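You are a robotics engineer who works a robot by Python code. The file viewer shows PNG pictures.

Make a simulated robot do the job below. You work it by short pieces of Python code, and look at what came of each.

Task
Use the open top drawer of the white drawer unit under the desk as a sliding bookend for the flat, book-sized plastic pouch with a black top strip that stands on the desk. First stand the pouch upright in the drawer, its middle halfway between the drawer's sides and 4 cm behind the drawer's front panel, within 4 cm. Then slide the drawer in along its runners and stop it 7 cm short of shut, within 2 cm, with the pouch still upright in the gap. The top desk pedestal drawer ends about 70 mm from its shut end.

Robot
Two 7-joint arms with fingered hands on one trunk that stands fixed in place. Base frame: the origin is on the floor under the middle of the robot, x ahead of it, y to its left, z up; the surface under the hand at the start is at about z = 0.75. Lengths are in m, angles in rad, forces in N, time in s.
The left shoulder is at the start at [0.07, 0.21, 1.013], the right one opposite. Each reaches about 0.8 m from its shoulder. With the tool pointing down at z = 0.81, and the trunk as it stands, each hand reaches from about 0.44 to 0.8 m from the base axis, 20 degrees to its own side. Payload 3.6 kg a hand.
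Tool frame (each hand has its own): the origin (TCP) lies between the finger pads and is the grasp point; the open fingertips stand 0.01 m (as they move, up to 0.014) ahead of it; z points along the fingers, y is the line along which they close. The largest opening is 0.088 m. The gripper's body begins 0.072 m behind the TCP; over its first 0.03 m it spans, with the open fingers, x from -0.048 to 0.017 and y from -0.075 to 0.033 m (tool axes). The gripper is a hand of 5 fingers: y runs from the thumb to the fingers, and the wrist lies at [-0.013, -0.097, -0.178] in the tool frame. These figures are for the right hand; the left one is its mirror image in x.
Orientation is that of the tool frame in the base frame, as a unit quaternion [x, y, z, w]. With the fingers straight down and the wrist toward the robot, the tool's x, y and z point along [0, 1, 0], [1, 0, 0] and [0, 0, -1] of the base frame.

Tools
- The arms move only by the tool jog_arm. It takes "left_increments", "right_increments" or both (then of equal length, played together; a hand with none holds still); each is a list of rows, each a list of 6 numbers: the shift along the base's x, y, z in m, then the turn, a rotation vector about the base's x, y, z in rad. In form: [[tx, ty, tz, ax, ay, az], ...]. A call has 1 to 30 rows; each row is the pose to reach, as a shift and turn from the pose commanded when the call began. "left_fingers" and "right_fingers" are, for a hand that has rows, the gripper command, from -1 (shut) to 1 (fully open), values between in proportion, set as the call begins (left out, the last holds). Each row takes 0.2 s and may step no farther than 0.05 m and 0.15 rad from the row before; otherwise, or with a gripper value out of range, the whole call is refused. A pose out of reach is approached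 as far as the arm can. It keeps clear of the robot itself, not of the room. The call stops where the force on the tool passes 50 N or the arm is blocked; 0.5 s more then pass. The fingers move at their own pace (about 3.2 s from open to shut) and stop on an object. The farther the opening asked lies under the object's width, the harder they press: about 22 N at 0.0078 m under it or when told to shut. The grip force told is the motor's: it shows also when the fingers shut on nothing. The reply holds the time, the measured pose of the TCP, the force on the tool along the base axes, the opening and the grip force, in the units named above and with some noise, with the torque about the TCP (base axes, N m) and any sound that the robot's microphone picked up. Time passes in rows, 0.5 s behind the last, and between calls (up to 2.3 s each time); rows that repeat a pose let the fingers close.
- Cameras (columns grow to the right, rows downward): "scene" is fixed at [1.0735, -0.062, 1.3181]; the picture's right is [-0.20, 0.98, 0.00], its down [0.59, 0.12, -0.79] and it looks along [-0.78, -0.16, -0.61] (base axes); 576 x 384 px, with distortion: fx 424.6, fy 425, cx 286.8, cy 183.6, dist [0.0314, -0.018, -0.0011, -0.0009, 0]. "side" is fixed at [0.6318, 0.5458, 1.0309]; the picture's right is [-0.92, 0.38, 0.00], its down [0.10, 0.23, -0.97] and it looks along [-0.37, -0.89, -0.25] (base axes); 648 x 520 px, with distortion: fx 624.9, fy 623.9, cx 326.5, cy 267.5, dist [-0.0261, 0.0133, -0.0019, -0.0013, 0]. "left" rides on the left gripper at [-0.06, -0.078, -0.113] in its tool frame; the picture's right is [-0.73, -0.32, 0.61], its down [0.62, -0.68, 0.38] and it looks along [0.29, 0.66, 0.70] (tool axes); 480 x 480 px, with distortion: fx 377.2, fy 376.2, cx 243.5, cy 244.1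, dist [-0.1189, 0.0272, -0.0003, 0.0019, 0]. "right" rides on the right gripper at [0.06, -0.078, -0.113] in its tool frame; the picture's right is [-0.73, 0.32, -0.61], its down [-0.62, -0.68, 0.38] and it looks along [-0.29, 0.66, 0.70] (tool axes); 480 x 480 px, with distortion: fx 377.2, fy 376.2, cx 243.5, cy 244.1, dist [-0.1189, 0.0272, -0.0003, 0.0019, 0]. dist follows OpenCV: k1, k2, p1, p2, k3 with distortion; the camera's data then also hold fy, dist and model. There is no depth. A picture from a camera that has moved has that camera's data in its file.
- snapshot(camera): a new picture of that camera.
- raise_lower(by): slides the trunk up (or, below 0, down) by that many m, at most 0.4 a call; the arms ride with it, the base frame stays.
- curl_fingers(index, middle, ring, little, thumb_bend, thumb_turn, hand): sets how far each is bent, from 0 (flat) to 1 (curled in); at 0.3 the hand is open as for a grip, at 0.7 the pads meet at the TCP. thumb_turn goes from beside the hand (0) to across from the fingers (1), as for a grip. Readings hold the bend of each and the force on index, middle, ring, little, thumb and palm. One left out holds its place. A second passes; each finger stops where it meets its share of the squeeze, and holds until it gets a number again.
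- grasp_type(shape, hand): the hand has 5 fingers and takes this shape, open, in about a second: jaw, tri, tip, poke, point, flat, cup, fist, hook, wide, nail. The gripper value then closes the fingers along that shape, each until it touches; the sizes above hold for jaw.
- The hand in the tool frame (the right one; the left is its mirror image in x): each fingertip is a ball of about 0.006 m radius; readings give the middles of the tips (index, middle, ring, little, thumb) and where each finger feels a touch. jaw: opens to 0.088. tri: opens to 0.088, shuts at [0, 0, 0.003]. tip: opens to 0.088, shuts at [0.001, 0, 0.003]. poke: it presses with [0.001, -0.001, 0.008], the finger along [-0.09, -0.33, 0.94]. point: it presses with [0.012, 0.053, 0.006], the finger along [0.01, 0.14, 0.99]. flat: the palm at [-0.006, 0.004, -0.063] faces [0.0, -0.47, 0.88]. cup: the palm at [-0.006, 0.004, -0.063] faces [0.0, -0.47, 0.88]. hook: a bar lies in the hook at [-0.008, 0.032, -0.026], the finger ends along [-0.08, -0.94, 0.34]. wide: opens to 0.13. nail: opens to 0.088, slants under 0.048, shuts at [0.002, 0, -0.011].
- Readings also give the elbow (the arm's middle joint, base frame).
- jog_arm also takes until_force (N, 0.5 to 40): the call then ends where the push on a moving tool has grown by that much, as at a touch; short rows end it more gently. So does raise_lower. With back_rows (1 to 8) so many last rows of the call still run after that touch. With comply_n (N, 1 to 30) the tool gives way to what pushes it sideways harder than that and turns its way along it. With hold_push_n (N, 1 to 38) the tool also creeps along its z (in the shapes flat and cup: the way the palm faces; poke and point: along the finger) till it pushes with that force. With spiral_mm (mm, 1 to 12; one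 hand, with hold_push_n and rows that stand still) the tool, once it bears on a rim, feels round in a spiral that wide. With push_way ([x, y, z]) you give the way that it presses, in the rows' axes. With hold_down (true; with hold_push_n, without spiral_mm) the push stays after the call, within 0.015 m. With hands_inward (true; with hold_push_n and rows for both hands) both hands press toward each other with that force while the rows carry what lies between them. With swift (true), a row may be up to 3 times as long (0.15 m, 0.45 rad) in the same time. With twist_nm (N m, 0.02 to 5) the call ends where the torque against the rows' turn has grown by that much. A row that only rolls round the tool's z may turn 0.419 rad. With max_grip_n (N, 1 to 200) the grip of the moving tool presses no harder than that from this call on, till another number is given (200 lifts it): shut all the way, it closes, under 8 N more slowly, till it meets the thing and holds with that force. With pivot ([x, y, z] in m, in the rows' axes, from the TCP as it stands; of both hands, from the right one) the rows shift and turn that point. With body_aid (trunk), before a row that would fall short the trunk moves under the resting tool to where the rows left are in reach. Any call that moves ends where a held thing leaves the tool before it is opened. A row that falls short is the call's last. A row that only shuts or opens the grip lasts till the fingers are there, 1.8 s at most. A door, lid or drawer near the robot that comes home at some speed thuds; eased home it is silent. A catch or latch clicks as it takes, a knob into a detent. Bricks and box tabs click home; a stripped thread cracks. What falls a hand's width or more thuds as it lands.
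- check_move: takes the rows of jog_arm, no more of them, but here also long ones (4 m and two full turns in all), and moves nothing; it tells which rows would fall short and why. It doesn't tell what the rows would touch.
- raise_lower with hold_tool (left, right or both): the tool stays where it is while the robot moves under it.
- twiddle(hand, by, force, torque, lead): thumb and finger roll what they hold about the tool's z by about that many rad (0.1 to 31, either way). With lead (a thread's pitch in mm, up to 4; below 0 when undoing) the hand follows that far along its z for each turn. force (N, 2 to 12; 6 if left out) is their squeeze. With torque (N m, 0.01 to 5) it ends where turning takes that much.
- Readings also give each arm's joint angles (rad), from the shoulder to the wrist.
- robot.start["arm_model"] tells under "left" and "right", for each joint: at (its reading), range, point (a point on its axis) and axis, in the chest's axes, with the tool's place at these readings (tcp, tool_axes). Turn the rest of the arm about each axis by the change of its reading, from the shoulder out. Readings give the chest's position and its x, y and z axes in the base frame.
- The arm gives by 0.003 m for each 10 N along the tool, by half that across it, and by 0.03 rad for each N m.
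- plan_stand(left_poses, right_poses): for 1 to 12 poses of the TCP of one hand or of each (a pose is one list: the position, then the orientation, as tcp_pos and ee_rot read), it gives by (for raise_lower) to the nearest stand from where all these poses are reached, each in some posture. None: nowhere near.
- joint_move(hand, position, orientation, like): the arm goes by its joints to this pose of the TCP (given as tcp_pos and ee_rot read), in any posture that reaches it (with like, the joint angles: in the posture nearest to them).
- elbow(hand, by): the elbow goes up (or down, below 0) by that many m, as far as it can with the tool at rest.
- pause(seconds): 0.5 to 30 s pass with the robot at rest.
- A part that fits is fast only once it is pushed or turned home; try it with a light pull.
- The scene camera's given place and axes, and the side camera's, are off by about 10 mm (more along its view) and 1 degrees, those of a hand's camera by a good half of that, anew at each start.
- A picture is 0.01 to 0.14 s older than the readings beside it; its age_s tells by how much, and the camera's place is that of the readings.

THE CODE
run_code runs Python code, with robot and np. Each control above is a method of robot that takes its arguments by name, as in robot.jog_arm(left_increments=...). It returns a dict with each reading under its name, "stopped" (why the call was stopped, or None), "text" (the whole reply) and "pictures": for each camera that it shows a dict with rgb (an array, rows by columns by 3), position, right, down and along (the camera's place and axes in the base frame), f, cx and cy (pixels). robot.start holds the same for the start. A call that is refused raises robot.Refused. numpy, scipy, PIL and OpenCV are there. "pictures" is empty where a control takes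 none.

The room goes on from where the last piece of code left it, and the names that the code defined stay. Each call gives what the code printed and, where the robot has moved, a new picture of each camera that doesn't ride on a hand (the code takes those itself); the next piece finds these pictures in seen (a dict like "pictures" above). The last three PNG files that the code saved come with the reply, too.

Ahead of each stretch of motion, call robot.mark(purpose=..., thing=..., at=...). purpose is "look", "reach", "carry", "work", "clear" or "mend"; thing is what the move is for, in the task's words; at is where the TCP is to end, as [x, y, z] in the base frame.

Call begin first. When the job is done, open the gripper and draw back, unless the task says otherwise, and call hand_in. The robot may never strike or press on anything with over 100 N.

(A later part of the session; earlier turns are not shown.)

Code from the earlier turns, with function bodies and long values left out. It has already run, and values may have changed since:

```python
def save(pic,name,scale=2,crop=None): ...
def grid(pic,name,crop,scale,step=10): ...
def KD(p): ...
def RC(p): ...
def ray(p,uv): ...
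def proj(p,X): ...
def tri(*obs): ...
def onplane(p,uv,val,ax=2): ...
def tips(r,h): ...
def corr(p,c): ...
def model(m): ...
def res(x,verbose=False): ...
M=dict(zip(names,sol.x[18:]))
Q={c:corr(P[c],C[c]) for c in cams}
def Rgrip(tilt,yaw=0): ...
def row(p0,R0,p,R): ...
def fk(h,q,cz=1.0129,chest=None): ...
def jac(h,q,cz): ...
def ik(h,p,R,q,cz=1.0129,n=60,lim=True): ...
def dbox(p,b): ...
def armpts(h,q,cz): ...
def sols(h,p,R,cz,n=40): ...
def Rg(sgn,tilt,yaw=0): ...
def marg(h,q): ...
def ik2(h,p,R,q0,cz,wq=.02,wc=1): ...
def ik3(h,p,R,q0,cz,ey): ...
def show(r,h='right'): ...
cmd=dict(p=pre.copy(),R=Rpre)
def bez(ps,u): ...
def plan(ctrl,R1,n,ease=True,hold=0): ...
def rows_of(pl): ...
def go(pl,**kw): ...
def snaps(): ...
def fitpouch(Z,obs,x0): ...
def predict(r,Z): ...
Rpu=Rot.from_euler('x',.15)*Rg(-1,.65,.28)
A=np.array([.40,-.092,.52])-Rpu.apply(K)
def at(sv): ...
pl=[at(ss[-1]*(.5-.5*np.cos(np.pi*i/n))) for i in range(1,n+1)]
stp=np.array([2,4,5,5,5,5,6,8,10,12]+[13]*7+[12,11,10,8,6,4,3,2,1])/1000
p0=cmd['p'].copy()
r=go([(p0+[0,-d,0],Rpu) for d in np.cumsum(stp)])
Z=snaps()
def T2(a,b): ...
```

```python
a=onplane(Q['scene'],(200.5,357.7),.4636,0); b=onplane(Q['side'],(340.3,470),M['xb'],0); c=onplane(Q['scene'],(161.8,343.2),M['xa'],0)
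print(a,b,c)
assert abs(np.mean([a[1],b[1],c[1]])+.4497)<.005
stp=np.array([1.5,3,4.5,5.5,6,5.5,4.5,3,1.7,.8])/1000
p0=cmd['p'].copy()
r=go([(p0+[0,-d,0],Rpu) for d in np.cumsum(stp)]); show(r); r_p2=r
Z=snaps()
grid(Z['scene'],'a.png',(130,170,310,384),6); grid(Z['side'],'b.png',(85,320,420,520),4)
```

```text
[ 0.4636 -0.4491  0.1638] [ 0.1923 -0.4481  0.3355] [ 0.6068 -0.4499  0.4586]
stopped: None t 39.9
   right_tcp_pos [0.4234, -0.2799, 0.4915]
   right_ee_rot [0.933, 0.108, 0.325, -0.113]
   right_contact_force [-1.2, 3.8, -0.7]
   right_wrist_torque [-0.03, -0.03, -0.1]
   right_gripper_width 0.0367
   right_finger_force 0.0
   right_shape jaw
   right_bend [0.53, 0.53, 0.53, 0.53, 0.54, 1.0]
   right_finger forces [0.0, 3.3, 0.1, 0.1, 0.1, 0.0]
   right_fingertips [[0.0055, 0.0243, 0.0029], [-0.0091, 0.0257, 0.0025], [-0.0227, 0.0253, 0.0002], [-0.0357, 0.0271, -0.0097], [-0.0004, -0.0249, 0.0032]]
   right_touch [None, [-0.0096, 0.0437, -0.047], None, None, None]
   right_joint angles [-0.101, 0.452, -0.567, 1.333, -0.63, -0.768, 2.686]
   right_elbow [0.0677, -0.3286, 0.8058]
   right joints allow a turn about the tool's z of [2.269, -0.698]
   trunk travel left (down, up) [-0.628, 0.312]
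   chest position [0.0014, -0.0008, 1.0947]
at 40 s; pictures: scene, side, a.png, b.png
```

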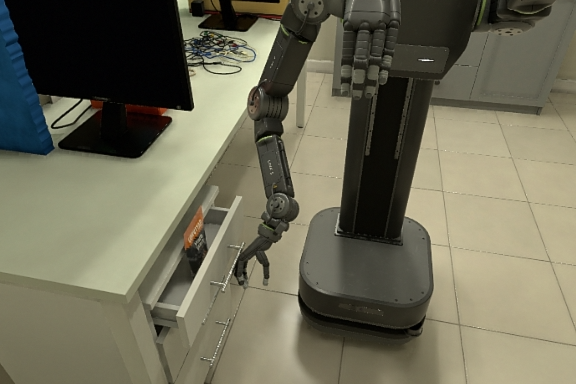

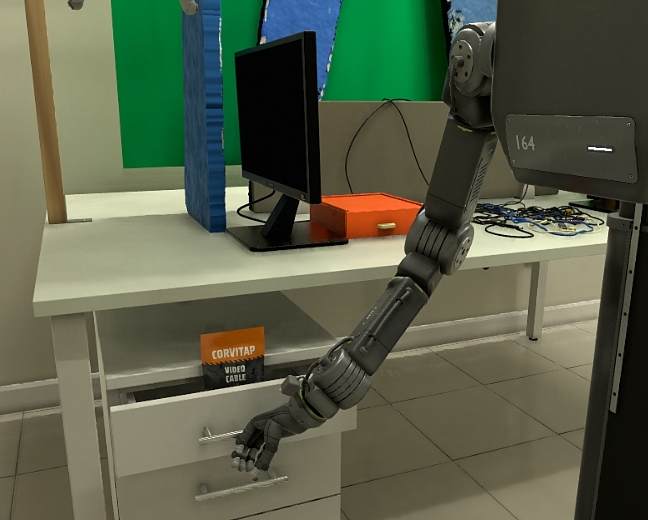

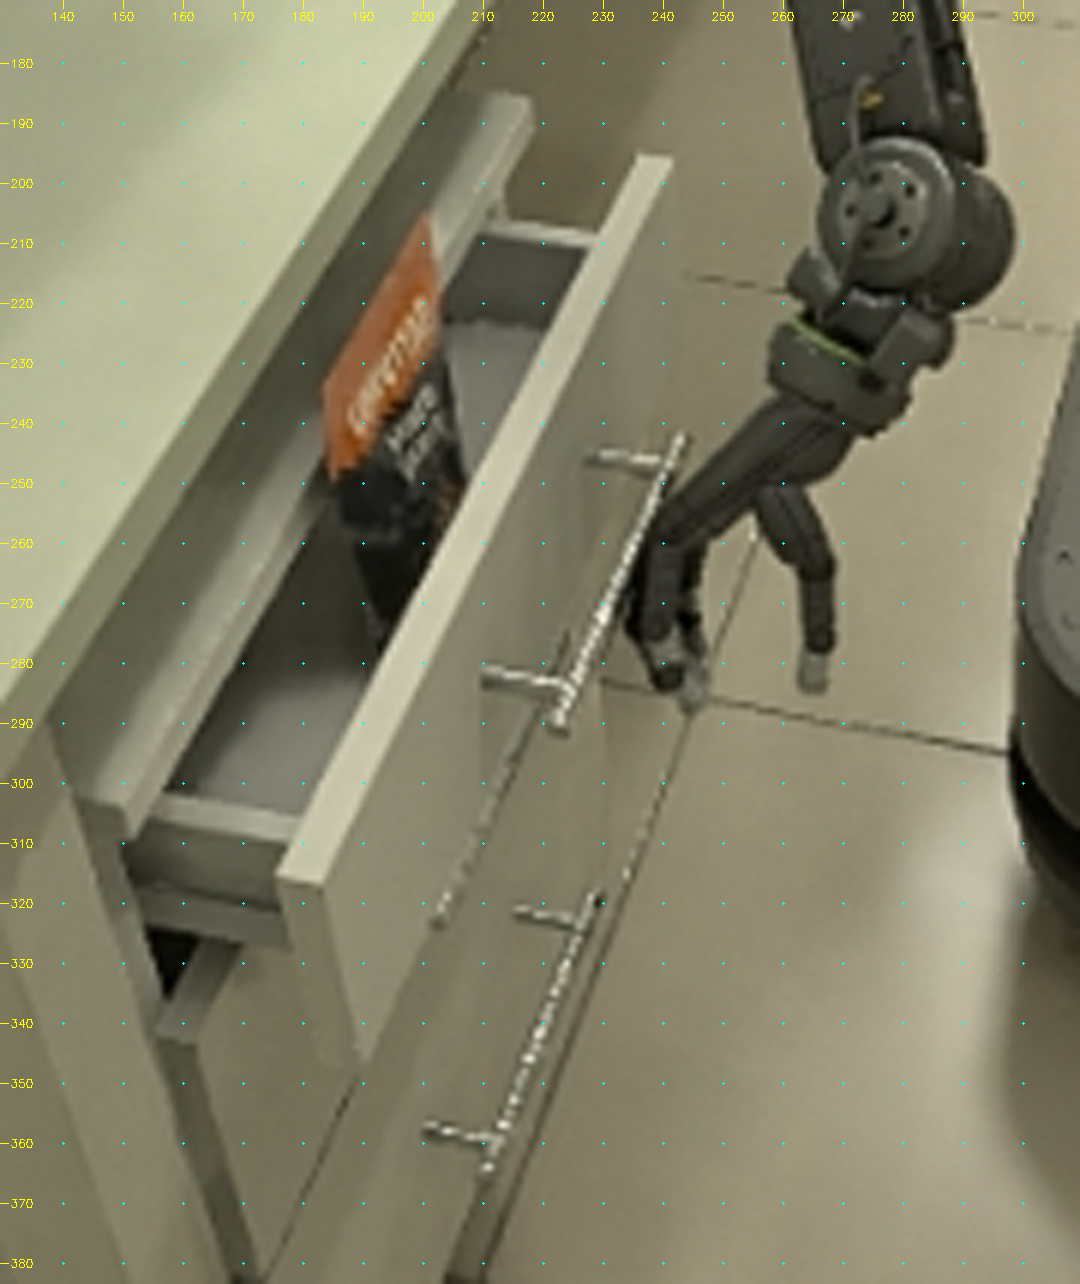

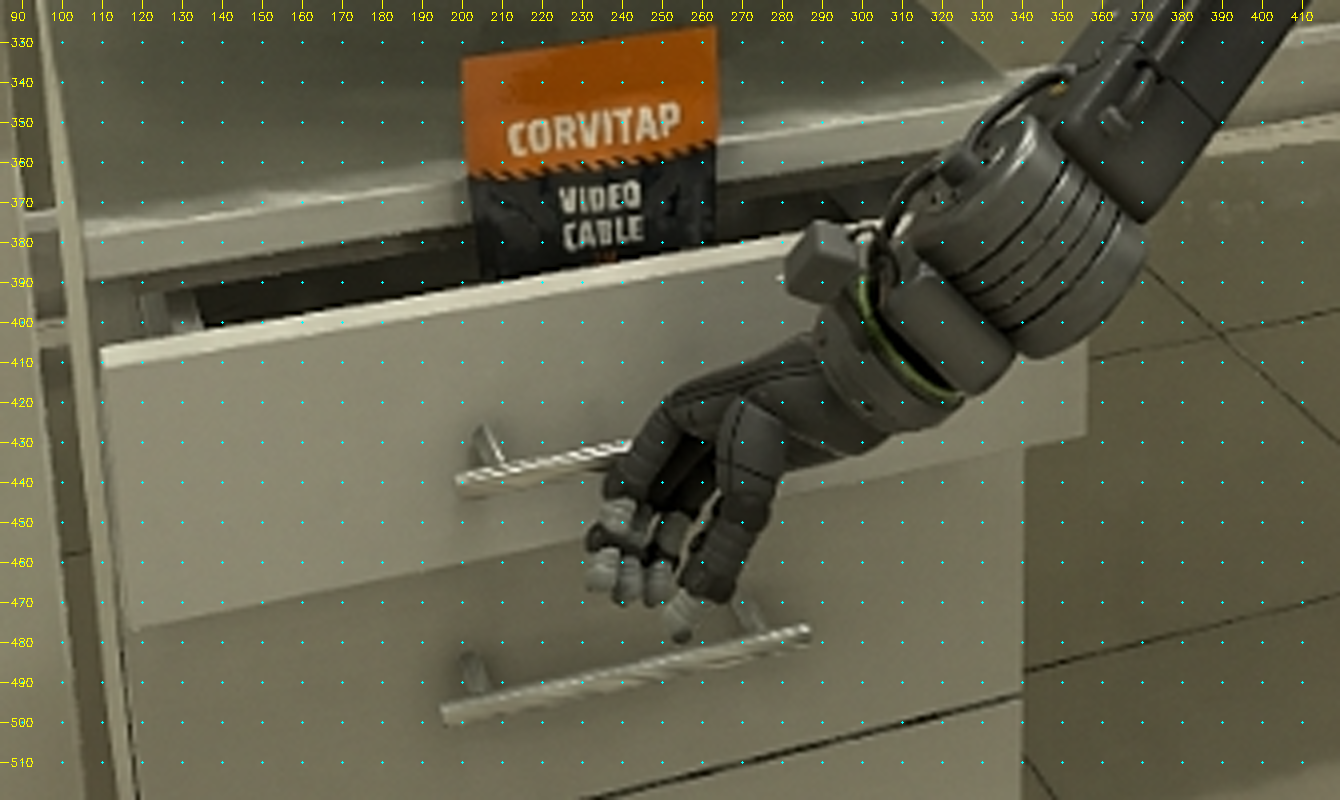

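```python
X1=T2((183.3,317.2),(109.7,411.3))[0]; print('panel',X1,'open',X1[1]+.4492)
print('bar ends',T2((222.5,290.5),(198.5,441.5)),T2((202.3,323.5),(195,498.5)))
print('pouch',T2((183,234.3),(199.8,334.3)),T2((200.8,204.3),(263.8,326)))
assert abs(X1[1]+.4492-.07)<.006
B=cmd['p']+[-.01,.15,.09]
robot.mark(purpose='clear',thing='top drawer',at=list(B))
pl=plan([cmd['p']+[0,.10,0],B],Rpu,10)
c=robot.check_move(right_increments=rows_of(pl)); assert c['text'].startswith('every row'),c['text']
r=go(pl,right_fingers=1,max_grip_n=200); show(r)
Z=snaps()
grid(Z['scene'],'a.png',(130,170,310,384),6); grid(Z['side'],'b.png',(85,320,420,520),4); save(Z['right'],'c.png',2)
```

```text
panel [ 0.6074 -0.3797  0.5772] open 0.06952279252027677
bar ends (array([ 0.4818, -0.3426,  0.5195]), [0.0007, 0.0007]) (array([ 0.4826, -0.4114,  0.3705]), [0.0004, 0.0004])
pouch (array([ 0.4552, -0.4333,  0.6621]), [0.0003, 0.0003]) (array([ 0.3455, -0.4336,  0.6617]), [0.0005, 0.0005])
stopped: None t 42.4
   right_tcp_pos [0.4118, -0.1311, 0.5833]
   right_ee_rot [0.933, 0.108, 0.324, -0.113]
   right_contact_force [-0.3, -0.1, -0.5]
   right_wrist_torque [0.01, 0.02, 0.01]
   right_gripper_width 0.0806
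   right_finger_force 0.0
   right_shape jaw
   right_bend [0.31, 0.3, 0.3, 0.3, 0.36, 0.97]
   right_finger forces [0.1, 0.0, 0.0, 0.0, 0.1, 0.0]
   right_fingertips [[0.0051, 0.0491, 0.0018], [-0.0101, 0.0509, 0.003], [-0.0235, 0.0505, 0.0003], [-0.0358, 0.0481, -0.0163], [-0.0005, -0.0502, 0.0011]]
   right_joint angles [-0.168, 0.22, -0.628, 1.71, -0.714, -1.183, 2.431]
   right_elbow [0.0419, -0.2619, 0.7926]
   right joints allow a turn about the tool's z of [0.698, -3.84]
   trunk travel left (down, up) [-0.628, 0.312]
   chest position [0.0012, -0.0004, 1.0944]
at 43 s; pictures: scene, side, a.png, b.png, c.png
```

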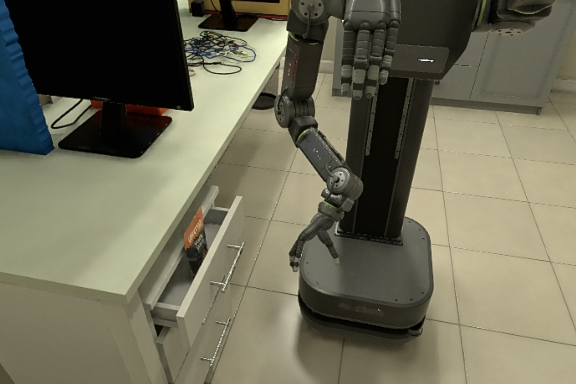

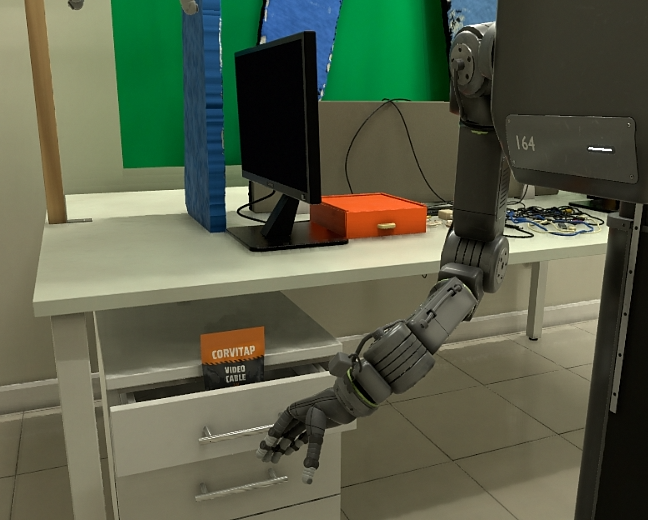

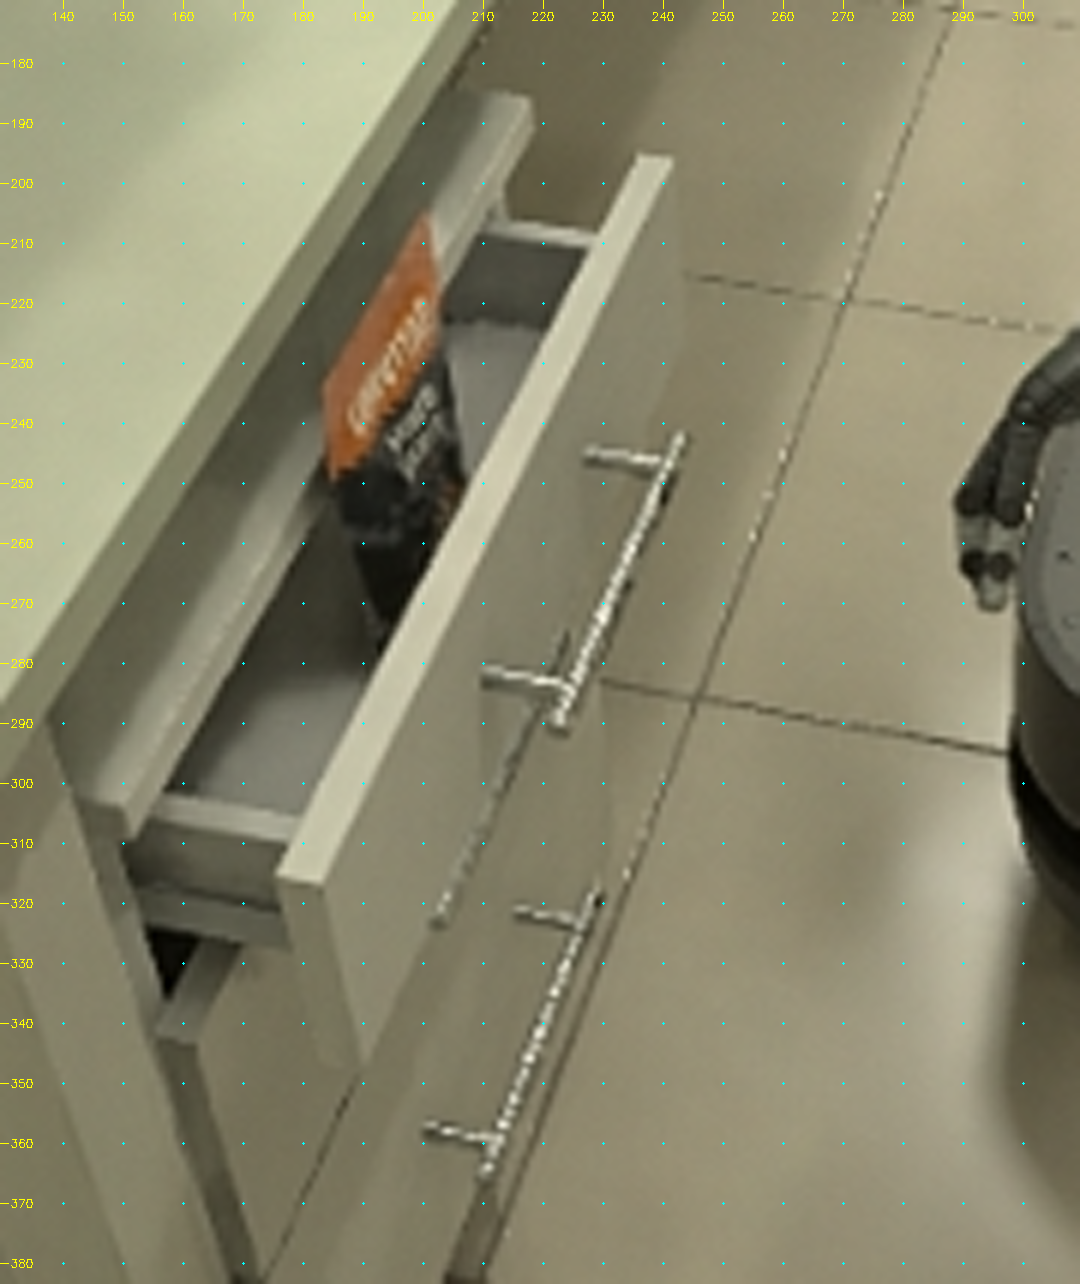

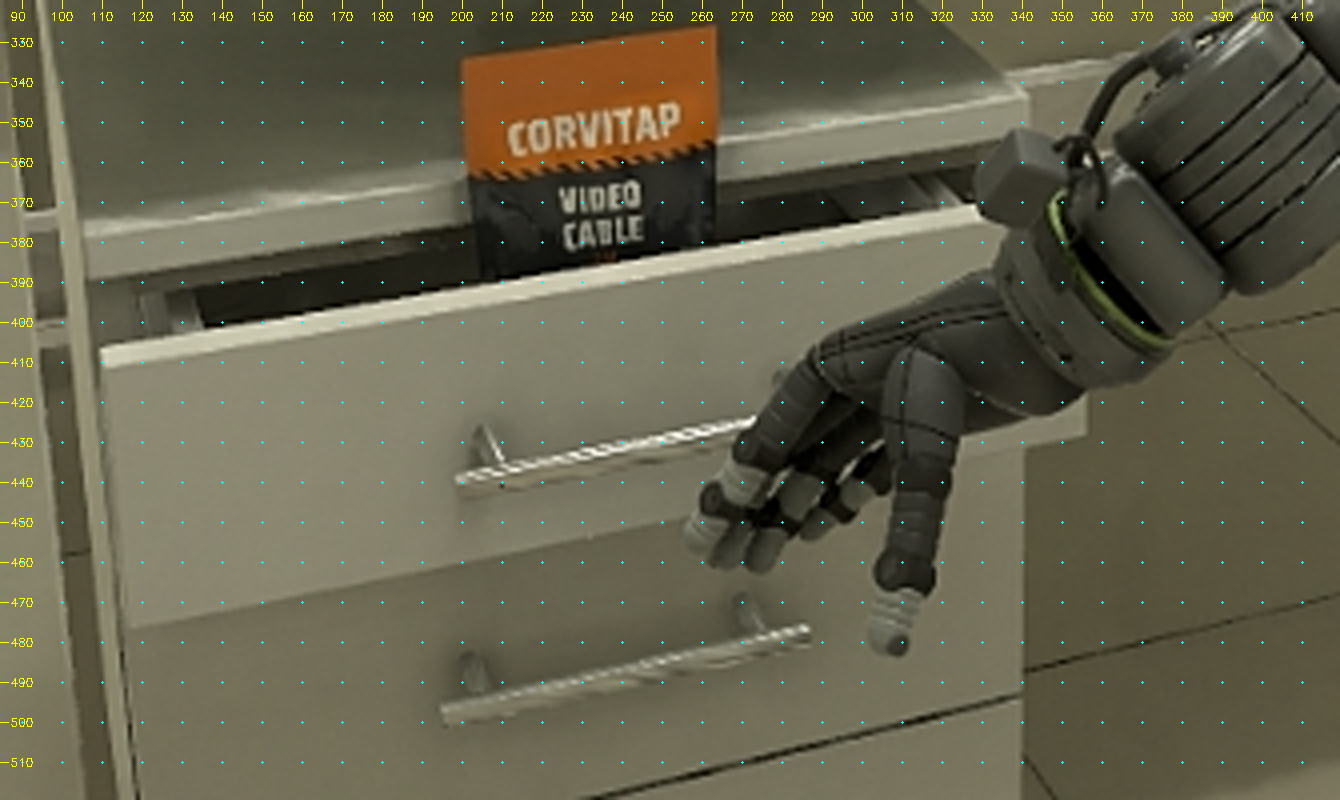

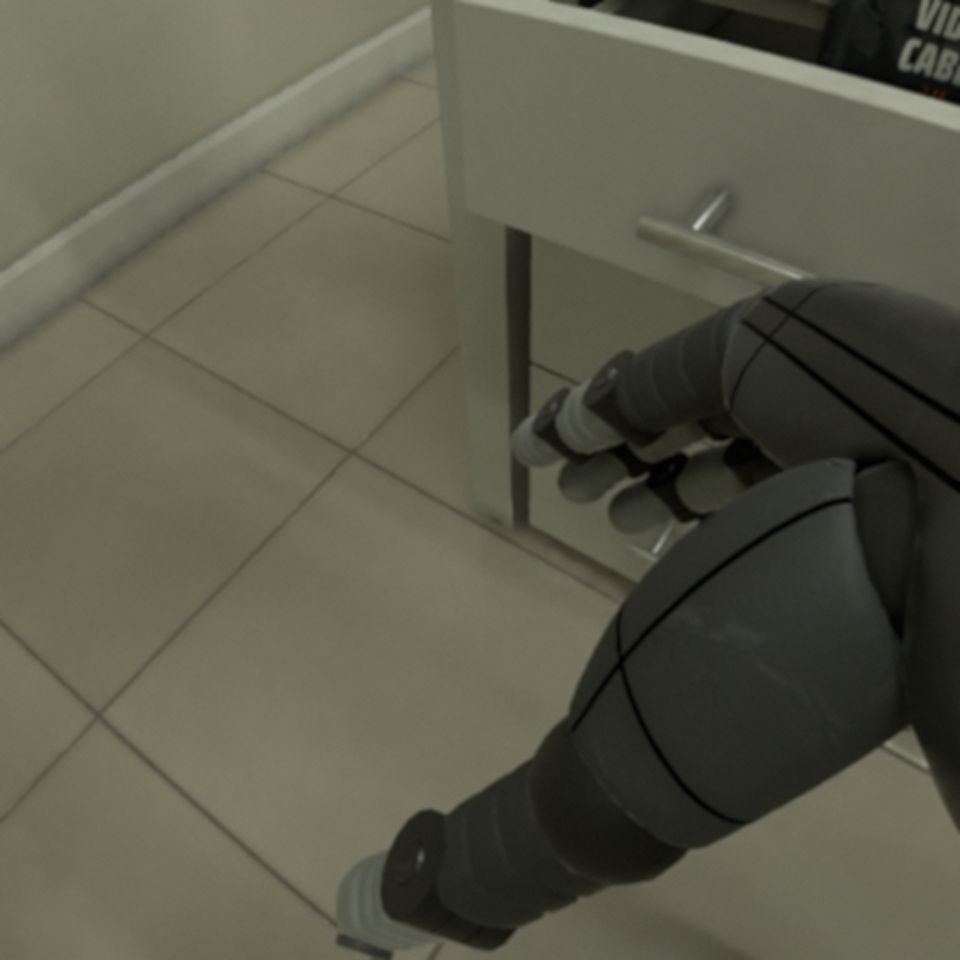

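Request:
hand_in()

```text
Handed in.
```

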